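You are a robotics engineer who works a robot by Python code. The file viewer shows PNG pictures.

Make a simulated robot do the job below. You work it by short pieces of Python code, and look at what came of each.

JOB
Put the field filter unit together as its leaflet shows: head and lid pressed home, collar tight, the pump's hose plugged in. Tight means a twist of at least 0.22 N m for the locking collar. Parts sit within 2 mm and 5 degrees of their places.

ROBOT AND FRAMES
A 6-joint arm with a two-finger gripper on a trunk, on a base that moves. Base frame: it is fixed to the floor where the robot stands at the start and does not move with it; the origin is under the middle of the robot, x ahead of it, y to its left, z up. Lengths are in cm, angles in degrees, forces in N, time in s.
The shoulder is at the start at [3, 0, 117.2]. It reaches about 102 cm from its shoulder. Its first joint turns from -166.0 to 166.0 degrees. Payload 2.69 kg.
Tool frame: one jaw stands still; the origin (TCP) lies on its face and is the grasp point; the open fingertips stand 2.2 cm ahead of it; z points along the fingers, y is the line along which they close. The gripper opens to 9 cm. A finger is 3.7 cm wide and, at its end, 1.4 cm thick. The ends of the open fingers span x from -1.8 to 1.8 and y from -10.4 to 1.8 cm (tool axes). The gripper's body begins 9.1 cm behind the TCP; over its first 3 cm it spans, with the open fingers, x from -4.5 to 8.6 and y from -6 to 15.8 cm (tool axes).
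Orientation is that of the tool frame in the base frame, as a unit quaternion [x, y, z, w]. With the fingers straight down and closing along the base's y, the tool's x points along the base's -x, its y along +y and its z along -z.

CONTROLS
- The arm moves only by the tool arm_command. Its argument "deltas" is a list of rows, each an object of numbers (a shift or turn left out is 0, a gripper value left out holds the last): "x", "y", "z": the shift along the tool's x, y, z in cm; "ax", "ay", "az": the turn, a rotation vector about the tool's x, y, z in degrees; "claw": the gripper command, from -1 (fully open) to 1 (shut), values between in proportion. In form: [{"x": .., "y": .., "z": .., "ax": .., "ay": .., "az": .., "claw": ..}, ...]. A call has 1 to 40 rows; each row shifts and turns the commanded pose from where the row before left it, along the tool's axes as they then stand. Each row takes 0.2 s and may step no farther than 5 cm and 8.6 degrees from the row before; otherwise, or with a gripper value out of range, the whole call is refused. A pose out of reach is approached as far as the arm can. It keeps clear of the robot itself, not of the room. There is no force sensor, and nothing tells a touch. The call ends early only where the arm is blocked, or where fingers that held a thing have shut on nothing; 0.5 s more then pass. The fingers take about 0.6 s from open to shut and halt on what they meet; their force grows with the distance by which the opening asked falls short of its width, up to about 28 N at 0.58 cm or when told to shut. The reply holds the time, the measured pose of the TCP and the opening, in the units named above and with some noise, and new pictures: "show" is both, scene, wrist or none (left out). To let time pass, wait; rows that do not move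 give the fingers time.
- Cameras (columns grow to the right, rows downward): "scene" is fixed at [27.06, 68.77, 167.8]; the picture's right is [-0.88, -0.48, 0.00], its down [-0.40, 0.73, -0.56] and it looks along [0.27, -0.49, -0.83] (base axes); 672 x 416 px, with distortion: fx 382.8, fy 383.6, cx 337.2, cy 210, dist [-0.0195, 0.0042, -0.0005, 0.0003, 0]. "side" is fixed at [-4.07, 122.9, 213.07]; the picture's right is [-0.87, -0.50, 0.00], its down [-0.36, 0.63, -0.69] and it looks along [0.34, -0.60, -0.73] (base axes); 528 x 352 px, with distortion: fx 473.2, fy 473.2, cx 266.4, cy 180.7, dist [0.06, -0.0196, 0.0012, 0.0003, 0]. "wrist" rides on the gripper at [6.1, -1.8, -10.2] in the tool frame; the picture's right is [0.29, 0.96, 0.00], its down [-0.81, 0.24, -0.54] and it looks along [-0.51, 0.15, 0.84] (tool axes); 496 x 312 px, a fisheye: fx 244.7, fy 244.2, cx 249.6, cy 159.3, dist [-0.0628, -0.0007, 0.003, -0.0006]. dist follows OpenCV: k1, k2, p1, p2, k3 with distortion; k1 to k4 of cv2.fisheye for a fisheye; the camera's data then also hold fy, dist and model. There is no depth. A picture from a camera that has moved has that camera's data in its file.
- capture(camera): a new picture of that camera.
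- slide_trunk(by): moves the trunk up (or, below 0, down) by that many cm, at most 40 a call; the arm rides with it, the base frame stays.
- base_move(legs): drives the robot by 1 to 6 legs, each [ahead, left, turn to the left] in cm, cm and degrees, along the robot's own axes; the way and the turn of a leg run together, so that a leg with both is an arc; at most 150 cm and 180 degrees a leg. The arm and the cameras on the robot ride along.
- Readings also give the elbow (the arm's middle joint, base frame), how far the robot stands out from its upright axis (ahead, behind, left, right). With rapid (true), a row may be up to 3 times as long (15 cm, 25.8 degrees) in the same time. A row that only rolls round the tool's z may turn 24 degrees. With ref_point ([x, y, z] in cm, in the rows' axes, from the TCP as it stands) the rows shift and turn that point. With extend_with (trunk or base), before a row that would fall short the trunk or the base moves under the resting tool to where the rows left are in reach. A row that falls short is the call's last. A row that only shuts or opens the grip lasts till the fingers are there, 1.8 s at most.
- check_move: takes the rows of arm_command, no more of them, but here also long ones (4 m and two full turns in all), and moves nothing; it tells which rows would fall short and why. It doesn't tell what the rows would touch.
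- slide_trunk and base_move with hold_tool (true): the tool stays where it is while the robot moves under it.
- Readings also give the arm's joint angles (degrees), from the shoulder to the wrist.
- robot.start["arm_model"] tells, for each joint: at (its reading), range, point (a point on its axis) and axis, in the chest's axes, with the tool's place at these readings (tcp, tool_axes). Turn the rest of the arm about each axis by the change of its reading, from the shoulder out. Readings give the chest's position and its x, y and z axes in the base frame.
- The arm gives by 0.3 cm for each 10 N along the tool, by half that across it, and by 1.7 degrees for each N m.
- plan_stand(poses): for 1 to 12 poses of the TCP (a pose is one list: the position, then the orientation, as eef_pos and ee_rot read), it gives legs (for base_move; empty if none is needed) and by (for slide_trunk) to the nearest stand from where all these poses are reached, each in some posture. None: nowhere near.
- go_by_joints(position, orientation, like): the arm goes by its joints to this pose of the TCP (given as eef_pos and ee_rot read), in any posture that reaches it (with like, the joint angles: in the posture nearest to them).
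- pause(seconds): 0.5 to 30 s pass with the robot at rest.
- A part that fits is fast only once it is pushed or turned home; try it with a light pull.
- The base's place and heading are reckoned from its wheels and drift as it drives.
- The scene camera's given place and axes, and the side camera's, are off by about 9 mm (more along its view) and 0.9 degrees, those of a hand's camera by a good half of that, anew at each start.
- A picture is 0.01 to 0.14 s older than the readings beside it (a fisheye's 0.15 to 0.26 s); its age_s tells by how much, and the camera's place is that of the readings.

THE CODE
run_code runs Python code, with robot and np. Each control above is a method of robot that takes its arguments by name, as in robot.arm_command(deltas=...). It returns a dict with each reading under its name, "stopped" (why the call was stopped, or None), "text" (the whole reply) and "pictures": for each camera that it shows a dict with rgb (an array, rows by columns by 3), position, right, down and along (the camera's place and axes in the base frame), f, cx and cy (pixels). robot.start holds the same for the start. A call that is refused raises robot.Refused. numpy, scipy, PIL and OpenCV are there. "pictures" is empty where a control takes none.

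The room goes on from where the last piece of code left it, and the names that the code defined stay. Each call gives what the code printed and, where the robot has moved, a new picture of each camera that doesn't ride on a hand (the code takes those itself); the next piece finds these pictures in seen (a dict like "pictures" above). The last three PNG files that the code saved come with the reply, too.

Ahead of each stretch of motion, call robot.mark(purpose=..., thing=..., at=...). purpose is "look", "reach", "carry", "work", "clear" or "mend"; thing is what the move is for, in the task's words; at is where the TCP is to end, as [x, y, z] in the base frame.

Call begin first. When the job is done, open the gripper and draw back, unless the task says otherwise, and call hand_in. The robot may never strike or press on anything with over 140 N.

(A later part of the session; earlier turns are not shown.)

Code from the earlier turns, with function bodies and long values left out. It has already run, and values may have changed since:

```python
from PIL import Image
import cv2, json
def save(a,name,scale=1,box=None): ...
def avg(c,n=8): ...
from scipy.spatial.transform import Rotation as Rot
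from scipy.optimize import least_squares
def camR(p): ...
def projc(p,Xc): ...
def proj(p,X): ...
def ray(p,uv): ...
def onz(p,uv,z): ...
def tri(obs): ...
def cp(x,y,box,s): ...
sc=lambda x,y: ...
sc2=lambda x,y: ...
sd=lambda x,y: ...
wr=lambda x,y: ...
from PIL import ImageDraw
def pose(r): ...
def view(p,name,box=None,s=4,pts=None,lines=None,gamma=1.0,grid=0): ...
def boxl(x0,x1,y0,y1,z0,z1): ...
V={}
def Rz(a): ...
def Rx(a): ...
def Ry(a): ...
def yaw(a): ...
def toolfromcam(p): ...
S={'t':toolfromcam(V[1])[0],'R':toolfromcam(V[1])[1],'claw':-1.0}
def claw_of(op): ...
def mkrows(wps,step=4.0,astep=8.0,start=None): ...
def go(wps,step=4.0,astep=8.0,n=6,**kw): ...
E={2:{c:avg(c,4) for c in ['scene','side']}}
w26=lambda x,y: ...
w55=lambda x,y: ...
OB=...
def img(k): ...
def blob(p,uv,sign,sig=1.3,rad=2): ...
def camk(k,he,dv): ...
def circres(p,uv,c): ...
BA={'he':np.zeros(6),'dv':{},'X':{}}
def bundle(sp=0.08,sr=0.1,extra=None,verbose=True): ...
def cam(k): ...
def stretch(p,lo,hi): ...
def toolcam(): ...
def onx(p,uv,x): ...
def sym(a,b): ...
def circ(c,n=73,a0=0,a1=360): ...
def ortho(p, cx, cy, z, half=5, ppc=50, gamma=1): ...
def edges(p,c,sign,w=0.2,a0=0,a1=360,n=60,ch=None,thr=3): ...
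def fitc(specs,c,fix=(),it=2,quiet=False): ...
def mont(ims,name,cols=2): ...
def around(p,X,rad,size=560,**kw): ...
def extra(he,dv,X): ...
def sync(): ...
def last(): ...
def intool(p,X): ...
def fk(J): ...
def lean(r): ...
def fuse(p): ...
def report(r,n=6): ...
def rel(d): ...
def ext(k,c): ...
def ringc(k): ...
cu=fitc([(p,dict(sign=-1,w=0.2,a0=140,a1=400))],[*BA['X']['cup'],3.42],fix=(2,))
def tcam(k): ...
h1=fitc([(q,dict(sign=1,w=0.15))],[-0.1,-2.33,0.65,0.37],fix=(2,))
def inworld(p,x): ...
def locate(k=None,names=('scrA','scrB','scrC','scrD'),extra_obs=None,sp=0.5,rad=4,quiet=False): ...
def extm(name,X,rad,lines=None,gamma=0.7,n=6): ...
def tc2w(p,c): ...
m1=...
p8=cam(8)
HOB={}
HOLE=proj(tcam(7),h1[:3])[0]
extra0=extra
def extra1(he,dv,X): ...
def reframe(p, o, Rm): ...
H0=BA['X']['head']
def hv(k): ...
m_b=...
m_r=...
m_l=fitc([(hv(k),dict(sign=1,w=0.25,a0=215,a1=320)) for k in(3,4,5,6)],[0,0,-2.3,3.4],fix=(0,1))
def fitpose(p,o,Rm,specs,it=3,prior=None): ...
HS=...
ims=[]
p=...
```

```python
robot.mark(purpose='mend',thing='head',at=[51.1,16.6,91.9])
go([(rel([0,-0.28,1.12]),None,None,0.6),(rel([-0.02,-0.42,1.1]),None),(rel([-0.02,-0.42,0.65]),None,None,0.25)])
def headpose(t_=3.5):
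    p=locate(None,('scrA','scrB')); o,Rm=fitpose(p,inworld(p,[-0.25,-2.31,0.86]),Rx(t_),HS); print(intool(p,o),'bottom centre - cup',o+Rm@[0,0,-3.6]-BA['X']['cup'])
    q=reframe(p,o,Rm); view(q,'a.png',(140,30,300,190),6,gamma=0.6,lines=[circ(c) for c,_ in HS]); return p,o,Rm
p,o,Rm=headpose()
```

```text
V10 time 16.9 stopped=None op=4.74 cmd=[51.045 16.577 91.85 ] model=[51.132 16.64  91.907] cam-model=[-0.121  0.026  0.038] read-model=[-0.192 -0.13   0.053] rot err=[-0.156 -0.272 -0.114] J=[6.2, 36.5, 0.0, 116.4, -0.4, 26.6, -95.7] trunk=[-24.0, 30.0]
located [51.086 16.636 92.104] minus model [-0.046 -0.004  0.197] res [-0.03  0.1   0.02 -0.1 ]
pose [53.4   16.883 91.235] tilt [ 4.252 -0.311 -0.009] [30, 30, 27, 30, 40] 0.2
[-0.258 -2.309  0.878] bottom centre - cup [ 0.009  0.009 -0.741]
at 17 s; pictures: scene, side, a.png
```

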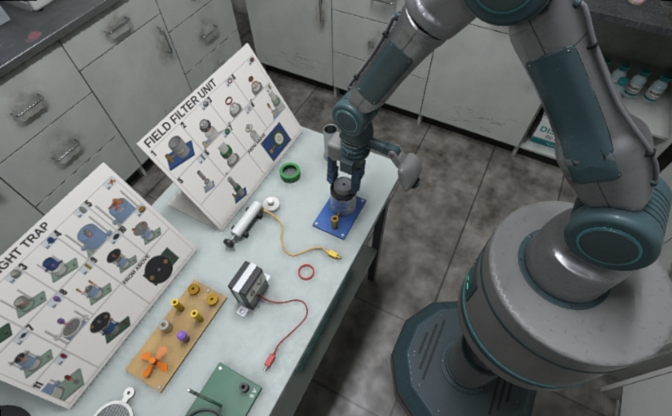

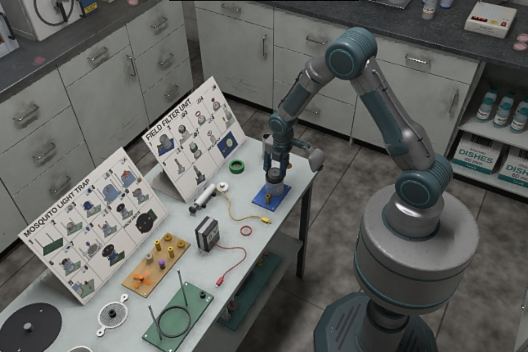

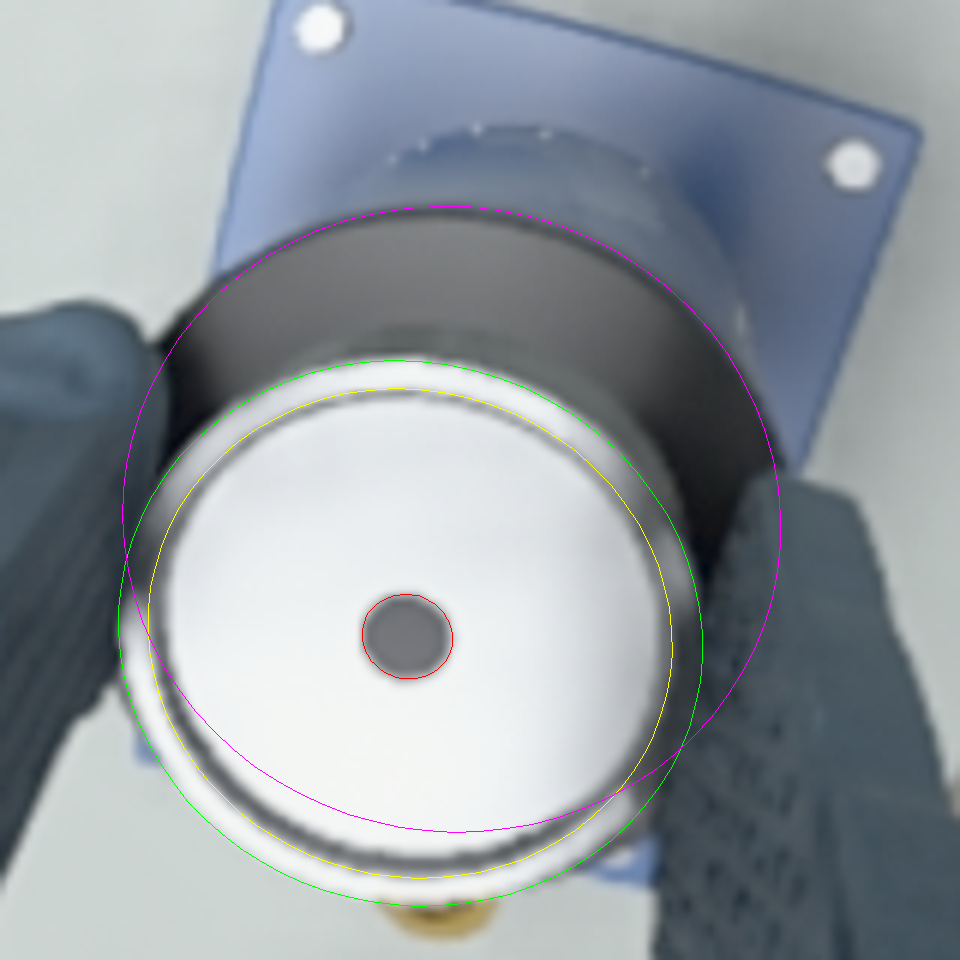

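```python
def about(piv,Rw,d=(0,0,0)):
    # piv in commanded frame
    return (np.array(piv)+Rw@(S['t']-piv)+np.array(d,float),Rw@S['R'])
piv=o+Rm@[0,0,-3.3]-(p['tt']-S['t'])
robot.mark(purpose='work',thing='head',at=[51.1,16.9,91.5])
a=about(piv,Rx(-4.3),(0,0,0.1)); b=about(piv,Rx(-4.3),(0,0,-0.45))
go([(*a,None),(*b,None,0.3)],astep=2.2)
p,o,Rm=headpose(0)
```

```text
V11 time 18.0 stopped=None op=4.74 cmd=[51.045 16.89  91.425] model=[51.086 16.981 91.509] cam-model=[-0.097 -0.13   0.206] read-model=[-0.056 -0.251  0.021] rot err=[ 0.041 -0.334 -0.181] J=[4.0, 36.9, 0.0, 116.6, -9.5, 26.0, -85.2] trunk=[-24.0, 30.0]
located [51.057 16.877 91.641] minus model [-0.029 -0.104  0.132] res [-0.01  0.03  0.   -0.04]
pose [53.373 17.059 90.766] tilt [ 0.031 -0.276  0.   ] [30, 30, 27, 30, 39] 0.19
[-0.257 -2.309  0.872] bottom centre - cup [-0.021 -0.079 -1.22 ]
at 18 s; pictures: scene, side, a.png
```

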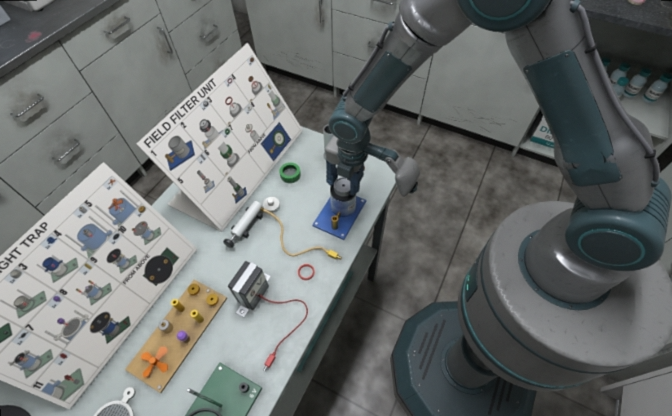

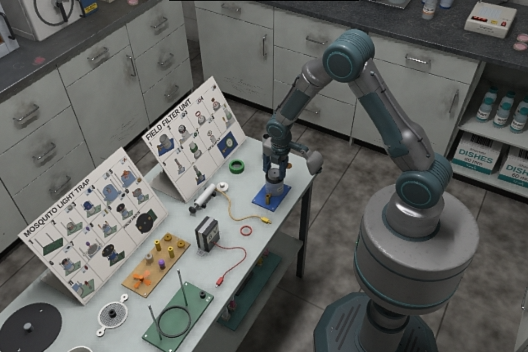

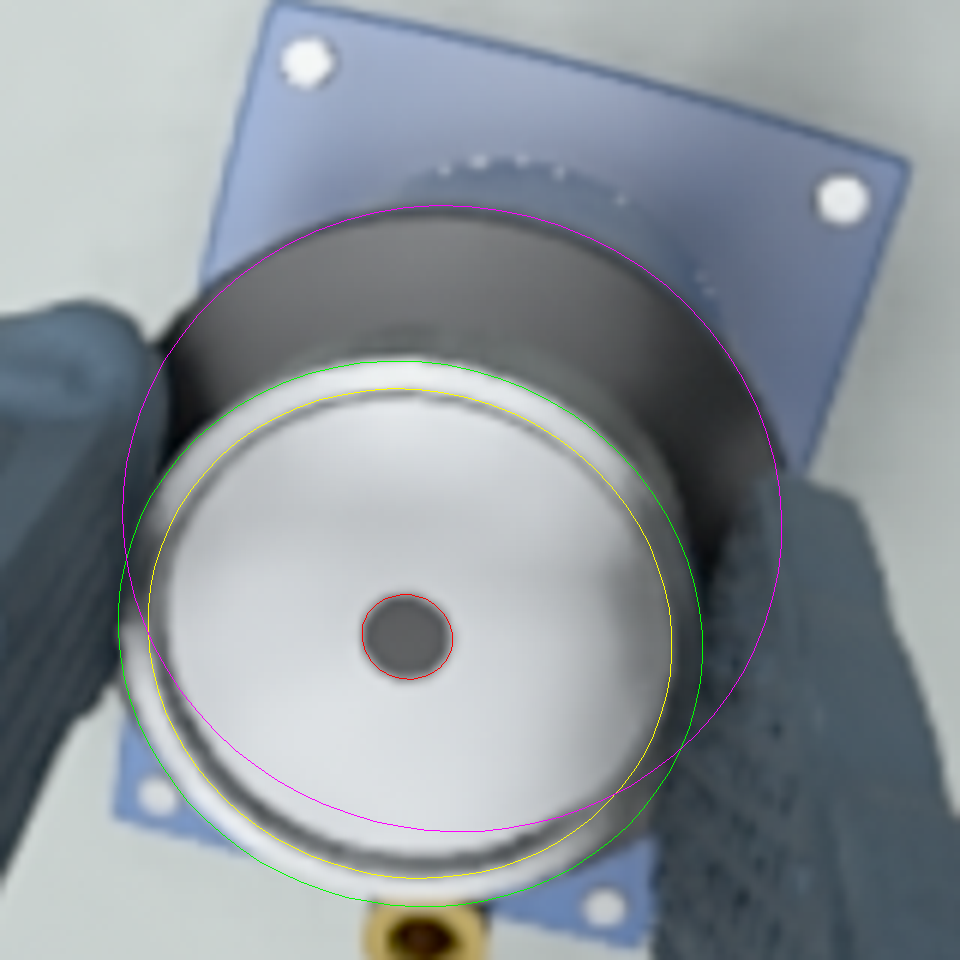

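```python
T11=(S['t'].copy(),S['R'].copy())
go([(rel([0.1,0,-1.1]),Ry(1.2)@S['R'],None,0.4)])
p,o,Rm=headpose(0)
p=locate(); print(inworld(p,[-0.257,-2.309,0.872])); p=locate(11); print(inworld(p,[-0.257,-2.309,0.872]))
```

```text
V12 time 18.9 stopped=None op=4.74 cmd=[51.145 16.89  90.325] model=[50.942 16.972 90.547] cam-model=[ 0.102 -0.09   1.049] read-model=[ 0.208 -0.102  0.913] rot err=[-0.079 -1.468 -0.267] J=[3.7, 37.5, 0.0, 115.9, -10.0, 26.4, -84.5] trunk=[-24.0, 30.0]
located [51.093 16.905 91.572] minus model [ 0.15  -0.066  1.025] res [-0.    0.06 -0.01 -0.07]
pose [53.405 17.086 90.685] tilt [-0.389 -0.231  0.001] [30, 29, 26, 30, 40] 0.2
[-0.262 -2.307  0.88 ] bottom centre - cup [ 0.009 -0.079 -1.301]
located [51.096 16.917 91.526] minus model [ 0.154 -0.055  0.979] res [ 0.01  0.1  -0.16 -0.17  0.29 -0.09 -0.11  0.14]
[53.409 17.096 90.645]
located [50.916 16.76  92.017] minus model [-0.17  -0.221  0.508] res [-0.29 -0.09  1.32  0.26 -2.01  1.83  0.69 -1.85]
[53.245 16.947 91.181]
at 19 s; pictures: scene, side, a.png
```

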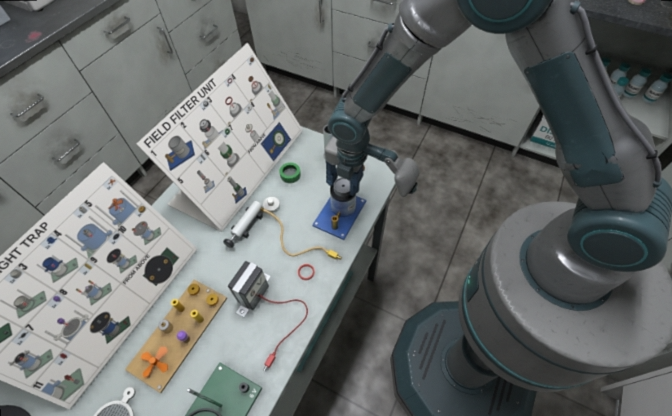

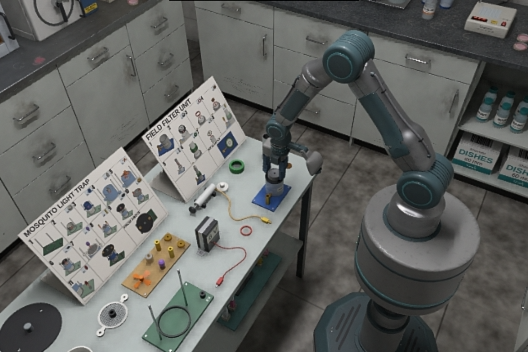

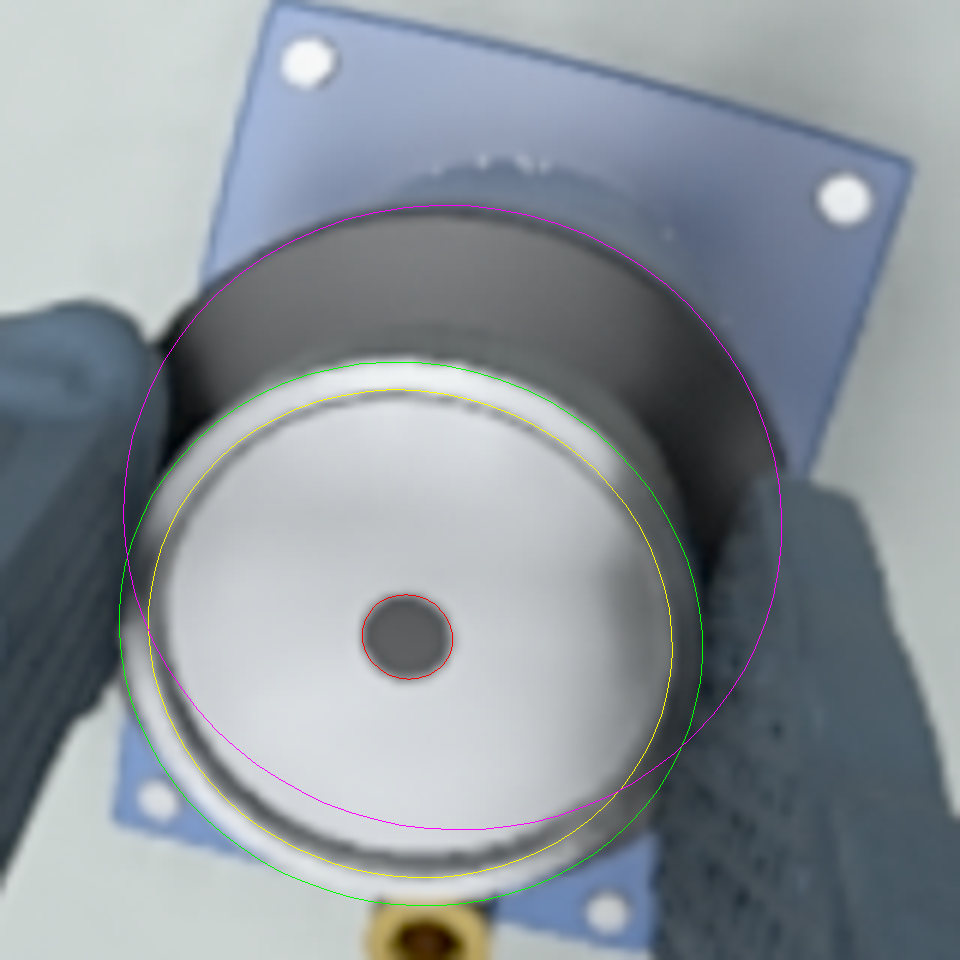

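```python
go([(T11[0]+[0,0.03,0.33],T11[1],None,0.6)])
p,o,Rm=headpose(0)
for k in (11,12,13):
    print(k,[blob(V[k],cp(x,y,(140,30),6),1,2.4,1.5) for x,y in((307,62),(844,200),(160,797),(605,909))],blob(V[k],cp(422,940,(140,30),6),-1,3,2))
```

```text
V13 time 19.8 stopped=None op=4.74 cmd=[51.045 16.92  91.755] model=[51.159 16.956 91.795] cam-model=[-0.111 -0.067 -0.19 ] read-model=[-0.009 -0.086 -0.335] rot err=[ 0.008 -0.223 -0.294] J=[3.7, 36.9, 0.0, 116.7, -9.9, 26.1, -84.5] trunk=[-24.0, 30.0]
located [51.103 16.909 91.568] minus model [-0.057 -0.047 -0.227] res [-0.01  0.02  0.01 -0.02]
pose [53.418 17.093 90.673] tilt [-0.398 -0.189  0.   ] [30, 30, 27, 30, 40] 0.19
[-0.264 -2.311  0.887] bottom centre - cup [ 0.02  -0.073 -1.313]
11 [array([190.567,  39.733]), array([280.017,  62.783]), array([166.117, 162.033]), array([240.583, 180.65 ])] [209.433 186.617]
12 [array([190.567,  39.833]), array([280.367,  62.733]), array([165.817, 162.833]), array([241.083, 181.5  ])] [209.983 187.317]
13 [array([190.617,  39.583]), array([280.467,  62.583]), array([166.017, 162.633]), array([241.233, 181.25 ])] [209.983 187.217]
at 20 s; pictures: scene, side, a.png
```

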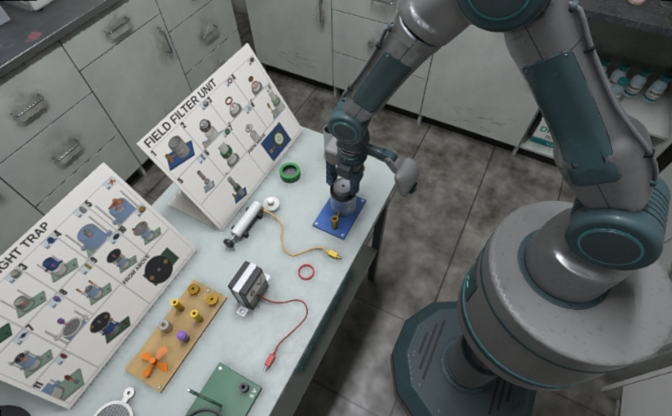

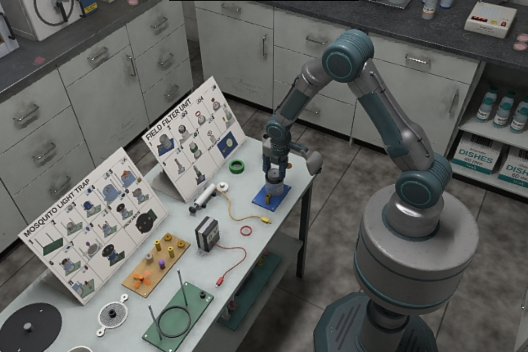

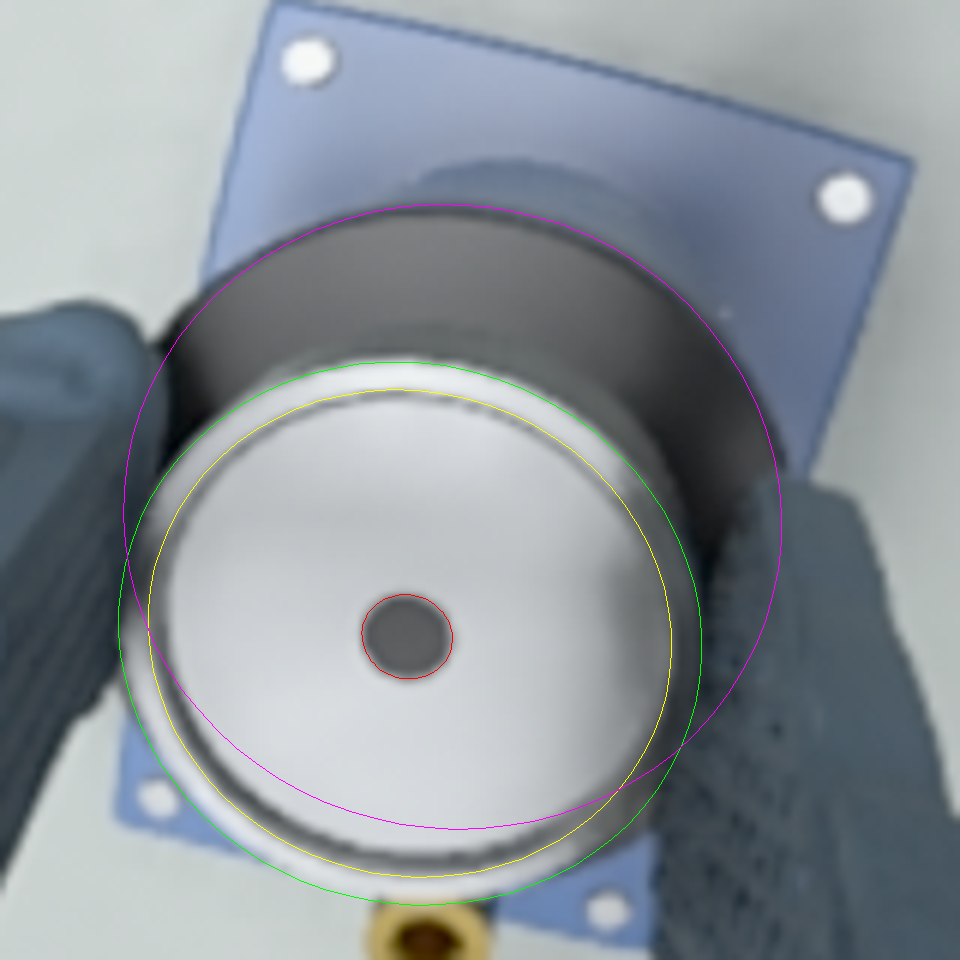

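```python
robot.mark(purpose='clear',thing='head',at=[50.8,19,95])
go([(rel([0,0,-0.2]),None,5.8),(rel([0,0,-0.2]),None),(rel([-0.25,0.1,1.0]),None),([50.8,18.5,95.5],yaw(90))])
p=locate(None,('scrA','scrB')); o,Rm=fitpose(p,[53.41,17.1,90.67],np.eye(3),HS)
view(p,'a.png',s=2.6,lines=[circ(np.r_[o,0]+c) for c,_ in HS])
robot.mark(purpose='reach',thing='red sealing ring',at=[50.8,38.4,82.7])
go([([50.7,28,94],None,4.6),([50.6,36,89],None),([50.6,38.3,85.0],None)])
p=last(); view(p,'b.png',s=2.6,lines=[circ([*BA['X']['ring'],2.08])])
k=max(V); E[k]={c:avg(c,10) for c in ['scene','side']}
L=[np.array(l)@p['Rt'].T+p['tt'] for l in ([[-1.5,0,-2],[-1.5,0,2.2],[-1.5,1.3,2.2],[1.5,1.3,2.2]],[[-1.5,-4.6,-2],[-1.5,-4.6,2.2],[1.5,-4.6,2.2]])]
mont([around(ext(k,c),[53,38.3,84],7,size=600,lines=L,gamma=0.7) for c in('scene','side')]+[around(ext(k,c),[53.4,17,88],7,size=600,gamma=0.7) for c in('scene','side')],'c.png')
```

```text
V14 time 21.1 stopped=None op=5.76 cmd=[50.8 18.5 95.5] model=[50.831 18.59  95.59 ] cam-model=[-0.083 -0.048 -0.012] read-model=[-0.021 -0.02  -0.19 ] rot err=[-0.193 -0.374  0.084] J=[3.8, 32.0, 0.0, 117.1, -0.2, 30.5, -93.7] trunk=[-24.0, 30.0]
located [50.702 18.569 95.554] minus model [-0.129 -0.022 -0.035] res [-0.  0.  0. -0.]
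pose [53.422 17.061 90.72 ] tilt [-2.388 -0.143 -0.003] [30, 30, 30, 30, 40] 0.16
V15 time 23.2 stopped=None op=4.56 cmd=[50.6 38.3 85. ] model=[50.659 38.477 85.06 ] cam-model=[-0.168  0.074 -0.003] read-model=[-0.009  0.003 -0.08 ] rot err=[-0.269 -0.134  0.036] J=[-19.4, 46.7, 0.0, 111.0, -0.7, 22.1, -70.0] trunk=[-24.0, 30.0]
at 23 s; pictures: scene, side, a.png, b.png, c.png
```

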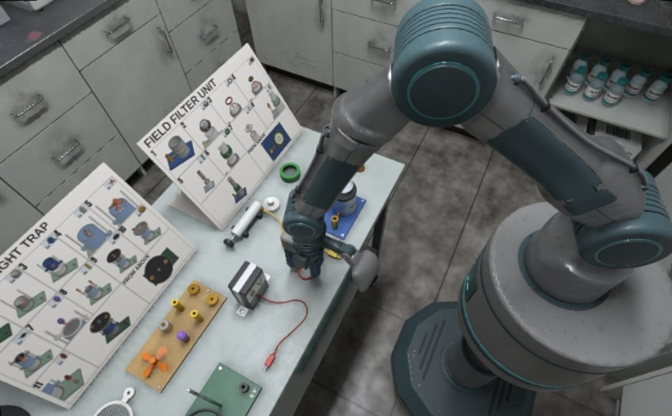

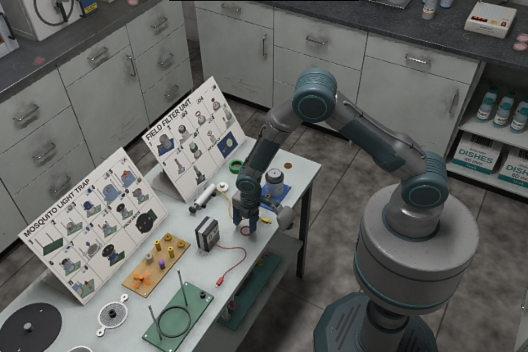

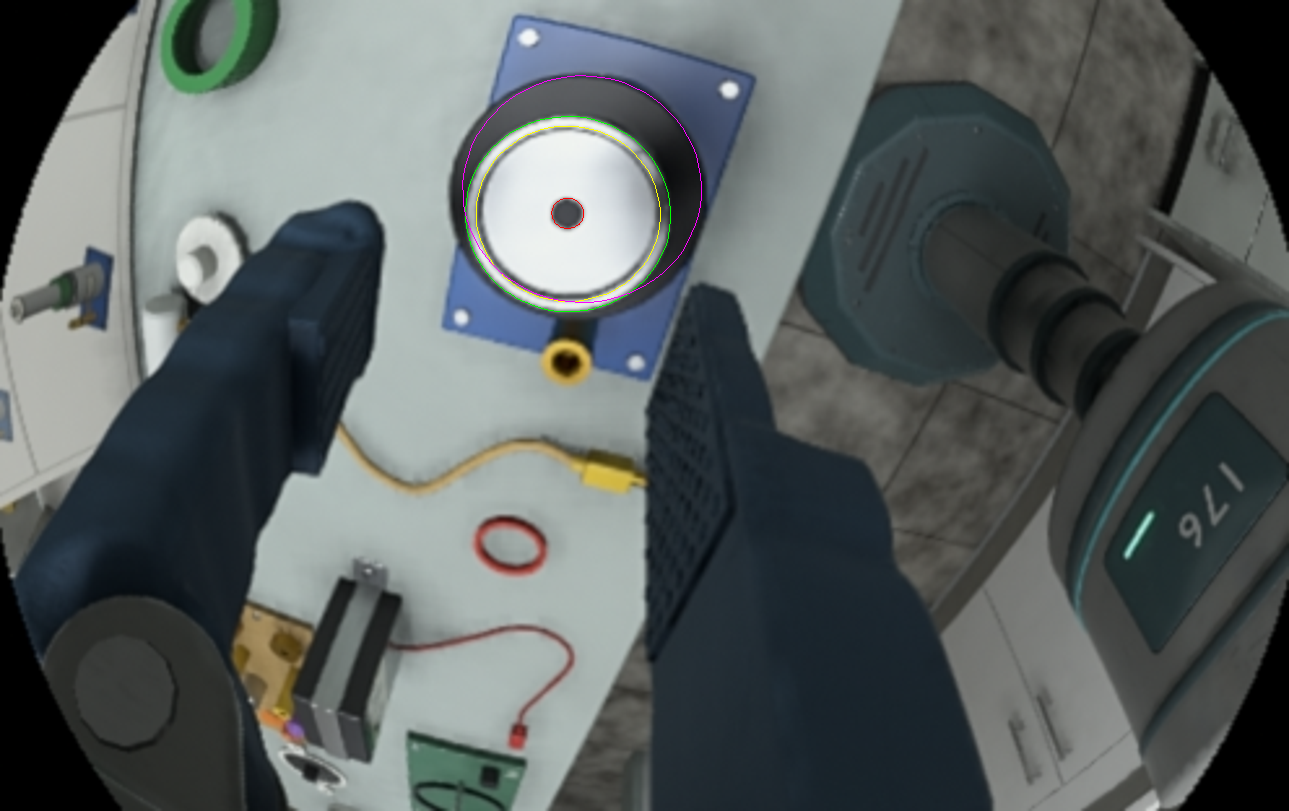

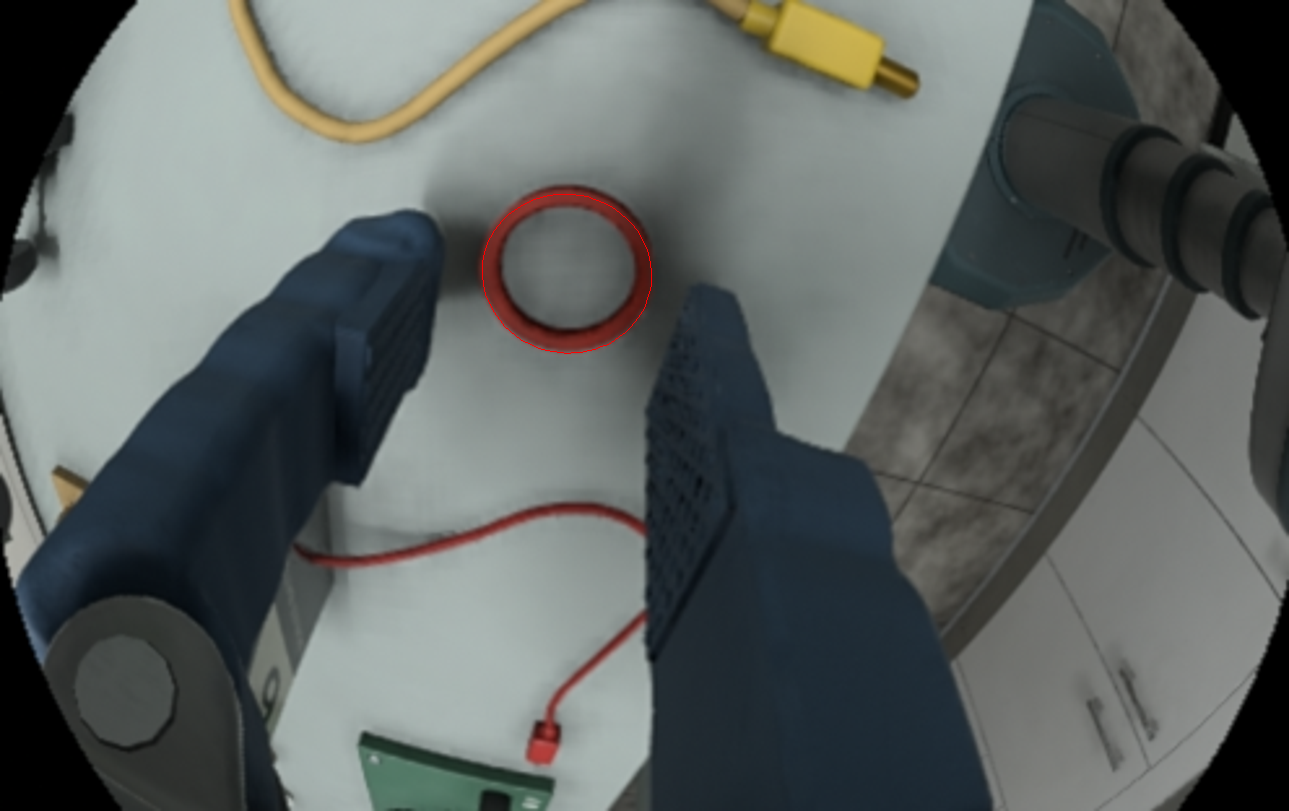

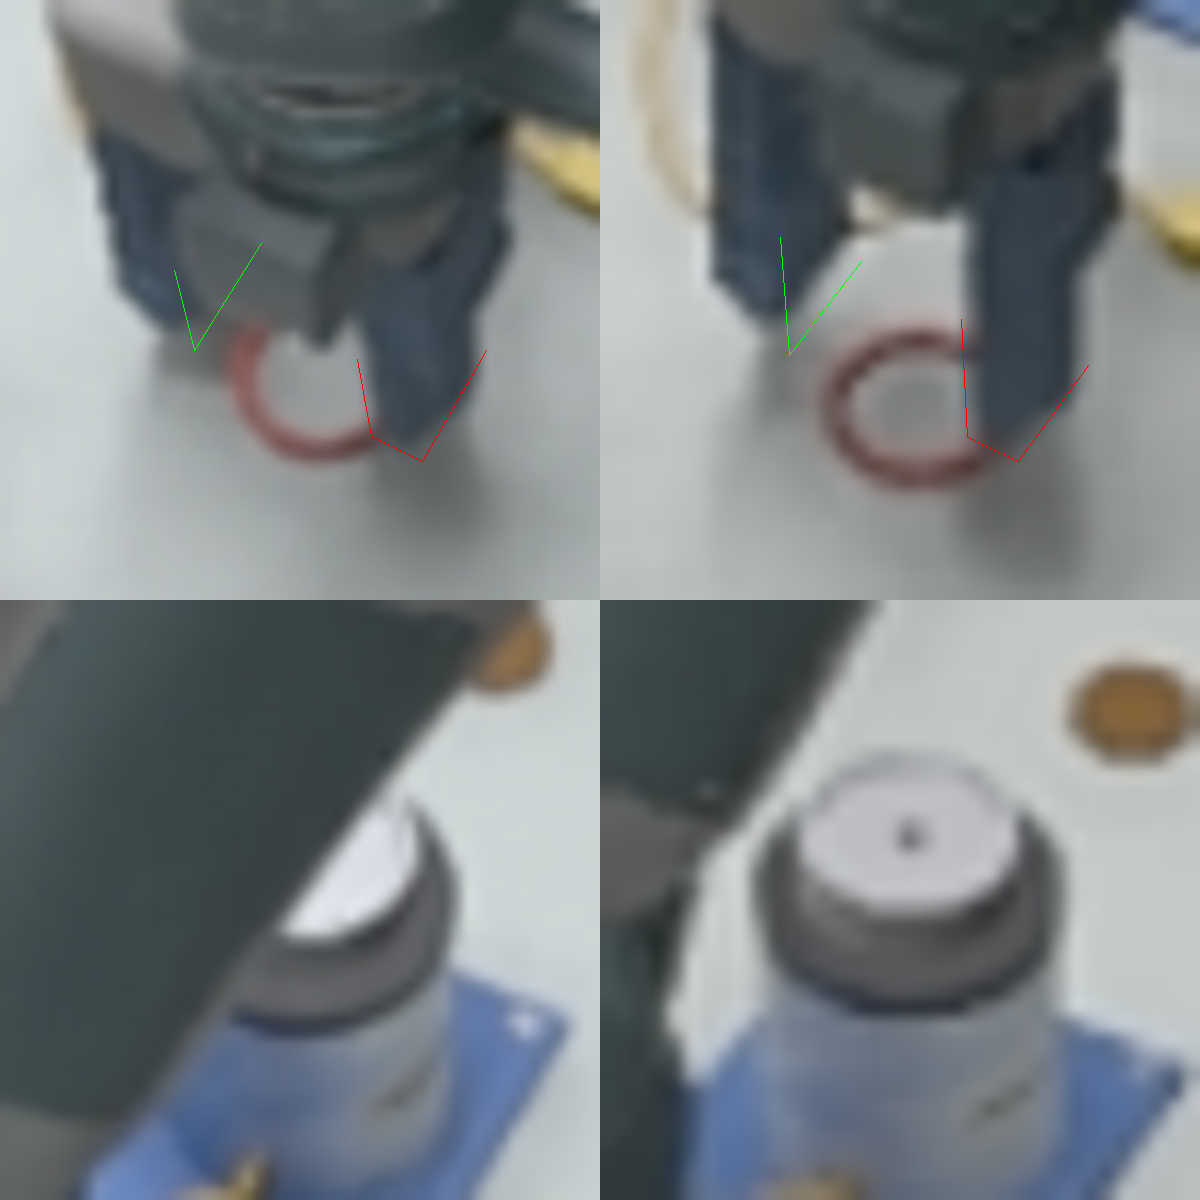

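```python
V[15]['rgb']=avg('wrist',30)['rgb']
def sideview(k,x,y0=-11,y1=4,z0=-11,z1=4,ppc=44,hi=120):
    q=tcam(k); ys=y0+(np.arange(int((y1-y0)*ppc))+.5)/ppc; zs=z0+(np.arange(int((z1-z0)*ppc))+.5)/ppc
    Y,Z=np.meshgrid(ys,zs); uv=proj(q,np.c_[np.full(Y.size,x),Y.ravel(),Z.ravel()]).astype(np.float32)
    o=cv2.remap(np.asarray(q['rgb'],np.float32),uv[:,0].reshape(Y.shape),uv[:,1].reshape(Y.shape),cv2.INTER_CUBIC)
    im=Image.fromarray(np.clip(o/hi*255,0,255).astype(np.uint8)); d=ImageDraw.Draw(im)
    for y in range(int(np.ceil(y0)),int(y1)+1):
        d.text(((y-y0)*ppc+2,2),str(y),fill=(255,0,0))
        for z in range(int(np.ceil(z0)),int(z1)+1):
            X,Yp=(y-y0)*ppc,(z-z0)*ppc; d.ellipse([X-1,Yp-1,X+1,Yp+1],fill=(255,0,0))
    for z in range(int(np.ceil(z0)),int(z1)+1): d.text((2,(z-z0)*ppc),str(z),fill=(255,0,0))
    return im
print(sym((264.5,109.5),(248,157))[0],sym(w26(366,335),w26(358,485))[0],sym((104.5,122),(106,179))[0])
mont([sideview(1,1.45,hi=90),sideview(4,1.45),sideview(14,1.45,hi=90),sideview(15,1.45)],'a.png')
view(stretch(V[15],0,130),'b.png',(100,60,300,200),6.5,grid=10)
p=cam(15)
rt=fitc([(p,dict(sign=1,w=0.2,a0=20,a1=160))],[*BA['X']['ring'][:2],80.8,2.05],fix=(2,))
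ri=fitc([(p,dict(sign=-1,w=0.2,a0=200,a1=340))],[*BA['X']['ring'][:2],80.8,1.65],fix=(2,))
mont([around(cam(k),BA['X']['ring'],3,size=640,gamma=0.7) for k in(14,15)],'c.png')
```

```text
[1.516 0.179 1.936] [ 1.362 -4.6   -2.767] [ 1.352 -6.076 -2.933]
[52.966 38.342 80.8    2.039] n [59] med res 0.13
[52.947 38.264 80.8    1.654] n [60] med res 0.15
at 23 s; pictures: a.png, b.png, c.png
```

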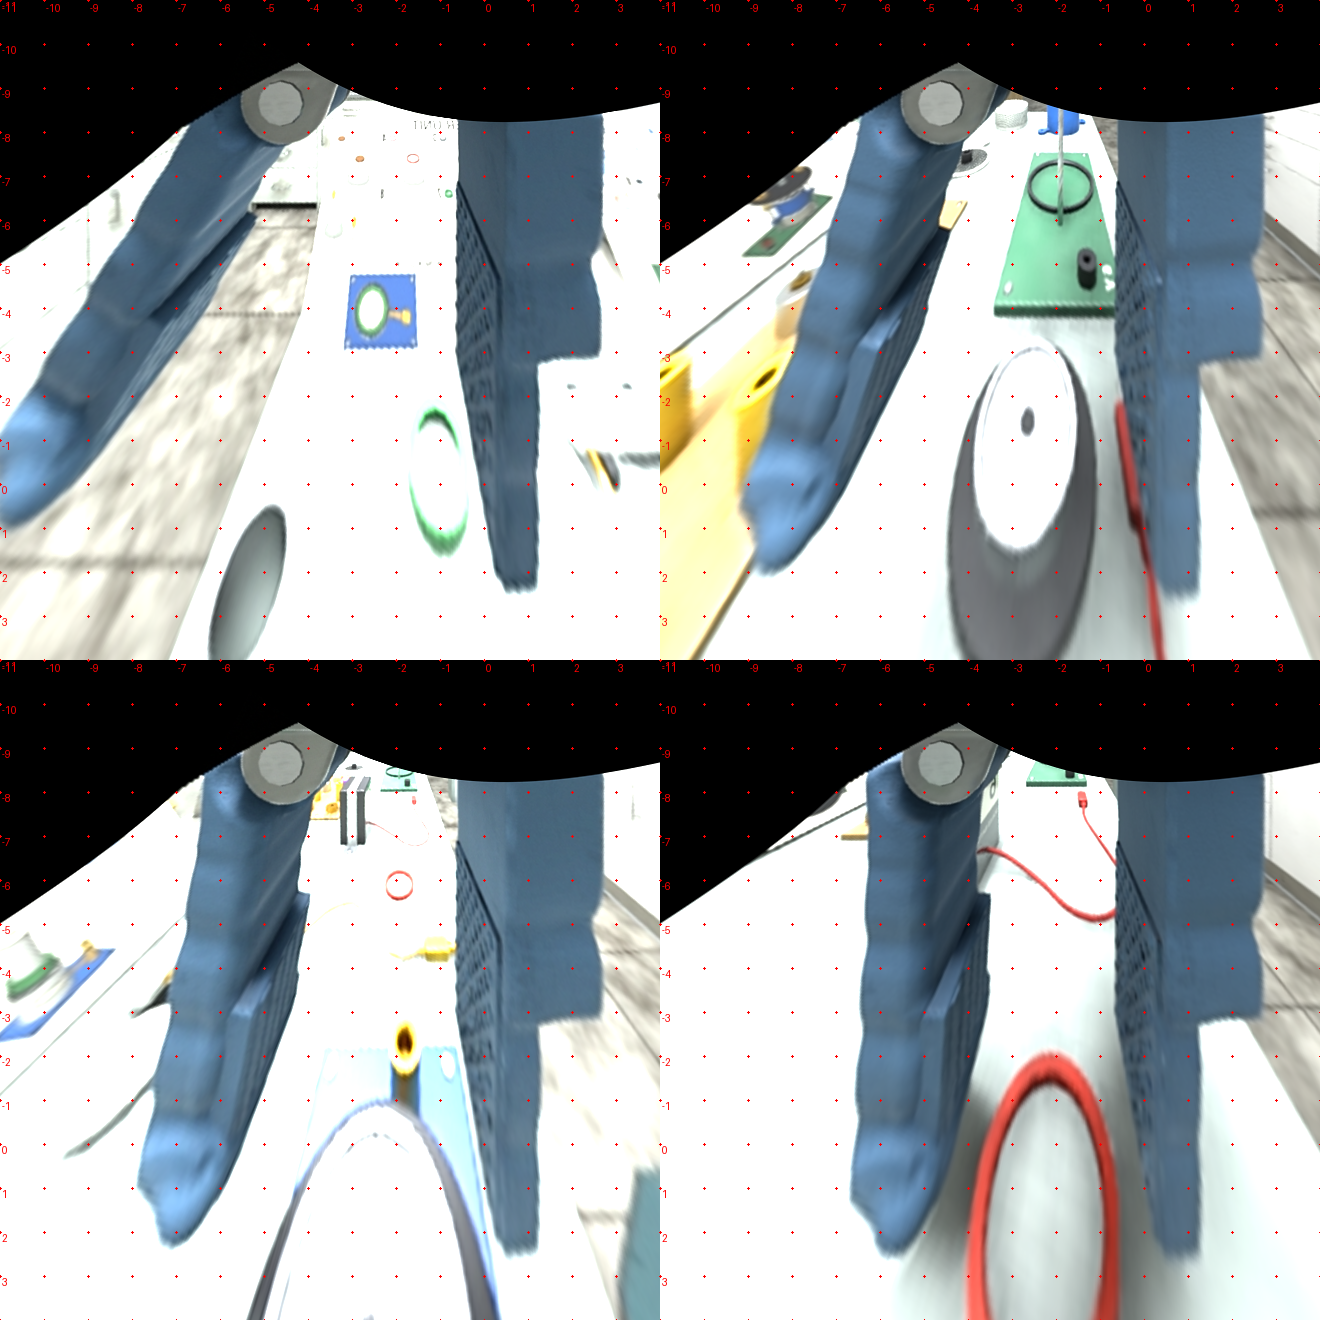

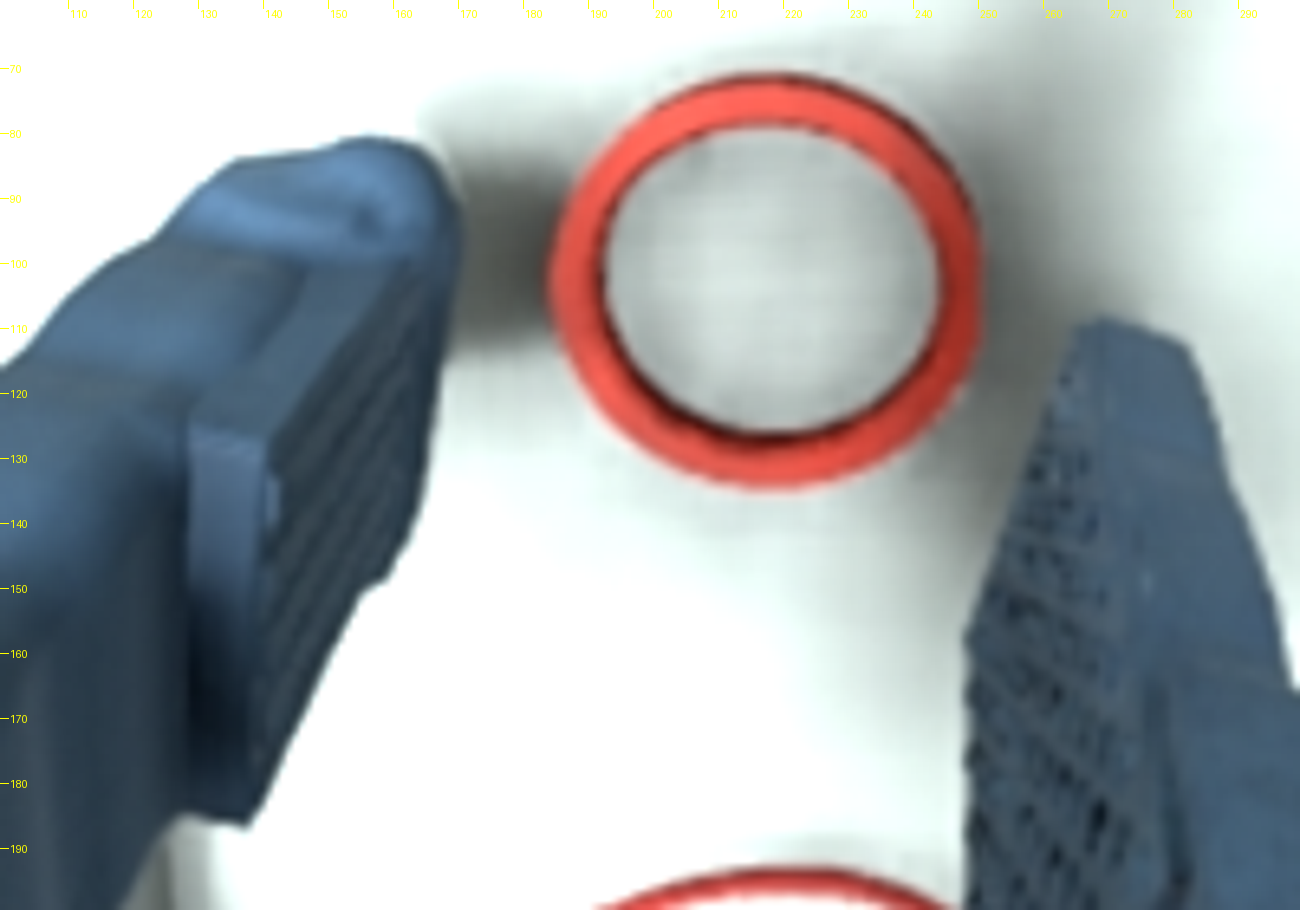

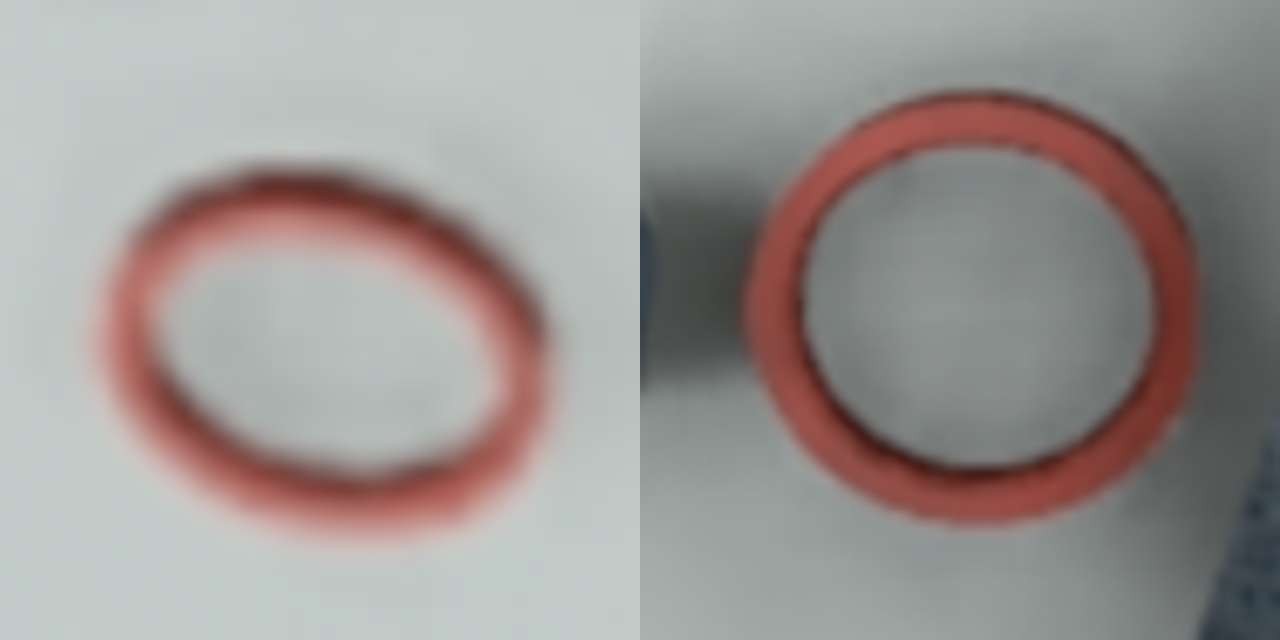

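```python
p=locate(14); OB[14]=dict(V[14]['obs']); OB[14]['ring']=ringc(14); OB[14]['gs1']=blob(V[14],w26(420,746),1,1.0,1)
c=fitc([(p,dict(sign=-1,w=0.2,ch=(1,0,-1)))],[*BA['X']['sock'],0.9],fix=(2,)); OB[14]['sock']=proj(p,c[:3])[0]
del OB[14]['gs1']
OB[14]['hole']=blob(V[14],w26(567,213),-1,3.5)
for k in (12,13):
    OB[k]=dict(zip(('scrB','scrA','scrC','scrD'),[blob(V[k],cp(x,y,(140,30),6),1,2.4,1.5) for x,y in((307,62),(844,200),(160,797),(605,909))])); OB[k]['hole']=blob(V[k],HOLE,-1,4.5)
OB['side']['hole']=blob(ext(15,'side'),proj(cam('side'),[53.41,17.09,90.68])[0],-1,1.0,1.2)
OB[15]=dict(ring=ringc(15),gs1=blob(V[15],w26(375,759),1,1.3,1.5))
bundle(sp=0.08,sr=0.15,extra=extra1) if False else None
for k in (12,13): V[k]['t']=0.5*(V[12]['tr']+V[13]['tr']); BA['dv'][k]=np.zeros(6)
bundle(sp=0.08,sr=0.15,extra=extra1)
Xr=BA['X']['ring']
def farnear(k,X,far,hw=60):
    d=np.array(X[:2])-cam(k)['position'][:2]; a=np.degrees(np.arctan2(d[1],d[0]))+(0 if far else 180); return dict(a0=a-hw,a1=a+hw)
ks=(1,2,3,7,14,15)
print('top outer'); r1=fitc([(cam(k),dict(sign=1,w=0.25,**farnear(k,Xr,1,85))) for k in ks],[*Xr[:2],80.85,2.05],fix=(0,1))
print('bottom outer'); r2=fitc([(cam(k),dict(sign=1,w=0.25,**farnear(k,Xr,0,85))) for k in ks],[*Xr[:2],80.35,2.05],fix=(0,1))
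print('top inner'); r3=fitc([(cam(k),dict(sign=-1,w=0.25,**farnear(k,Xr,0,85))) for k in ks],[*Xr[:2],80.85,1.65],fix=(0,1))
print('bottom inner'); r4=fitc([(cam(k),dict(sign=-1,w=0.25,**farnear(k,Xr,1,85))) for k in ks],[*Xr[:2],80.35,1.65],fix=(0,1))
print(sym((170.5,90),(164,138))[0],sym((171,85),(163,143))[0],sym((264.5,109.5),(248,157))[0])
print(intool(cam(15),Xr),cam(15)['tt'])
```

```text
located [50.697 18.57  95.531] minus model [-0.133 -0.02  -0.059] res [-0.05  0.04 -0.09 -0.07  0.12 -0.09  0.04  0.11]
[52.435 23.941 85.318  0.91 ] n [60] med res 0.1

cost 51.876152083736486 334 he [-0.505 -0.047  0.265  0.027 -0.089 -0.03 ] sd [0.082 0.074 0.137 0.107 0.111 0.105]
0 [-0.262  0.168  0.104 -0.248 -0.076 -0.037] {}
1 [-0.03  -0.006  0.094 -0.007 -0.037 -0.015] {'head': [-0.6, -0.1], 'sp2': [0.5, 0.4]}
2 [ 0.094  0.021 -0.052 -0.016 -0.114  0.049] {}
3 [ 0.044  0.005 -0.042  0.07   0.016 -0.036] {'gs1': [-0.3, 0.9]}
4 [ 0.048 -0.035 -0.024 -0.063  0.019 -0.051] {}
scene [ 0.069  0.54   0.533  0.832 -0.271 -1.148] {'scrC': [-0.5, -0.1]}
side [-0.487 -0.019  1.431  0.349 -0.109 -0.081] {}
5 [-0.021  0.021 -0.04  -0.135  0.022 -0.073] {}
7 [-0.032  0.027  0.034 -0.018  0.092  0.11 ] {}
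6 [-0.07  -0.088  0.109  0.029 -0.002 -0.092] {}
8 [ 0.002 -0.048 -0.062 -0.064 -0.018  0.022] {}
14 [-0.12  -0.018 -0.037 -0.052  0.022  0.068] {}
12 [ 0.05   0.001 -0.029  0.017  0.026 -0.01 ] {}
13 [ 0.051  0.003 -0.028  0.037 -0.029 -0.014] {}
15 [-0.003  0.108  0.058  0.065 -0.015  0.053] {}
cup [53.406 17.141 88.432] [0.067 0.07  0.165]
disc [55.482  2.218 80.615] [0.081 0.082 0.198]
fl1 [-25.983  92.297  -5.1  ] [6.77  3.403 8.959]
funtop [65.121  1.761 91.486] [0.086 0.084 0.185]
gs1 [57.951 66.646 81.764] [0.097 0.109 0.164]
gs2 [57.99  85.618 82.136] [0.138 0.514 0.302]
gs3 [49.154 85.527 81.973] [0.144 0.5   0.298]
gsock [50.956 67.379 83.334] [0.099 0.11  0.17 ]
head [54.969 59.905 83.887] [0.089 0.095 0.154]
hole [53.408 17.114 90.615] [0.069 0.081 0.176]
nut1 [68.679 55.117 82.573] [0.102 0.095 0.162]
nut2 [74.35  55.109 82.579] [0.121 0.104 0.165]
ring [52.949 38.417 80.616] [0.076 0.083 0.161]
scrA [49.528 13.044 81.356] [0.071 0.068 0.16 ]
scrB [57.343 13.047 81.356] [0.071 0.07  0.16 ]
scrC [57.347 25.249 81.352] [0.072 0.076 0.159]
scrD [49.509 25.241 81.352] [0.071 0.075 0.159]
sock [52.409 23.874 85.403] [0.069 0.075 0.16 ]
sp1 [68.665 60.059 85.695] [0.102 0.101 0.157]
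sp2 [74.285 60.058 85.686] [0.113 0.107 0.159]
ws1 [71.508 53.537 81.259] [0.115 0.1   0.179]
ws2 [67.404 75.611 81.26 ] [0.12  0.127 0.177]
top outer
[52.949 38.417 81.009  2.011] n [60, 60, 58, 53, 49, 51] med res 0.21
bottom outer
[52.949 38.417 80.565  2.072] n [60, 60, 60, 60, 60, 51] med res 0.16
top inner
[52.949 38.417 80.588  1.624] n [60, 60, 60, 60, 60, 60] med res 0.26
bottom inner
[52.949 38.417 80.637  1.595] n [60, 60, 60, 60, 60, 60] med res 0.16
[ 1.42  -4.709  1.498] [ 1.711 -4.715  1.43 ] [1.511 0.188 1.905]
[ 0.171 -2.315  4.508] [50.622 38.6   85.118]
at 23 s; pictures: none, as the robot has not moved
```

```python
def aim(pt_tool,X,Rn,off):
    return np.array(X,float)-Rn@np.array(pt_tool,float)-off
off=cam(15)['tt']-S['t']; print(off)
RT=Ry(4)@yaw(90)
t1=aim([0,0,2.05],[50.75,38.40,80.45],RT,off)
go([(t1+[0,0,0.7],RT),(t1,RT,None,0.35)])
def ringfit(k,z=None):
    p=cam(k); c0=np.array([*Xr[:2],80.75 if z is None else z])
    a=fitc([(p,dict(sign=1,w=0.3,a0=215,a1=325)),(p,dict(sign=1,w=0.3,a0=35,a1=145))],[*c0,2.08],fix=(2,)); b=fitc([(p,dict(sign=-1,w=0.3))],[*c0,1.6],fix=(2,))
    return a,b
ringfit(15); ringfit(16)
view(last(),'a.png',(100,50,320,210),5.8,gamma=0.6); extm('b.png',[53,38.3,82],6)
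```

```text
[0.022 0.3   0.118]
V16 time 24.9 stopped=None op=4.56 cmd=[50.871 38.1   82.377] model=[50.946 38.283 82.426] cam-model=[-0.017 -0.119  0.055] read-model=[-0.086 -0.083 -0.136] rot err=[-0.049 -0.086  0.184] J=[-18.3, 51.2, 0.0, 106.6, 2.7, 25.7, -74.3] trunk=[-24.0, 30.0]
[52.945 38.398 80.75   2.15 ] n [60, 60] med res 0.21
[52.936 38.334 80.75   1.594] n [60] med res 0.22
[52.849 38.351 80.75   2.167] n [60, 58] med res 0.28
[52.883 38.27  80.75   1.562] n [59] med res 0.28
at 25 s; pictures: scene, side, a.png, b.png
```

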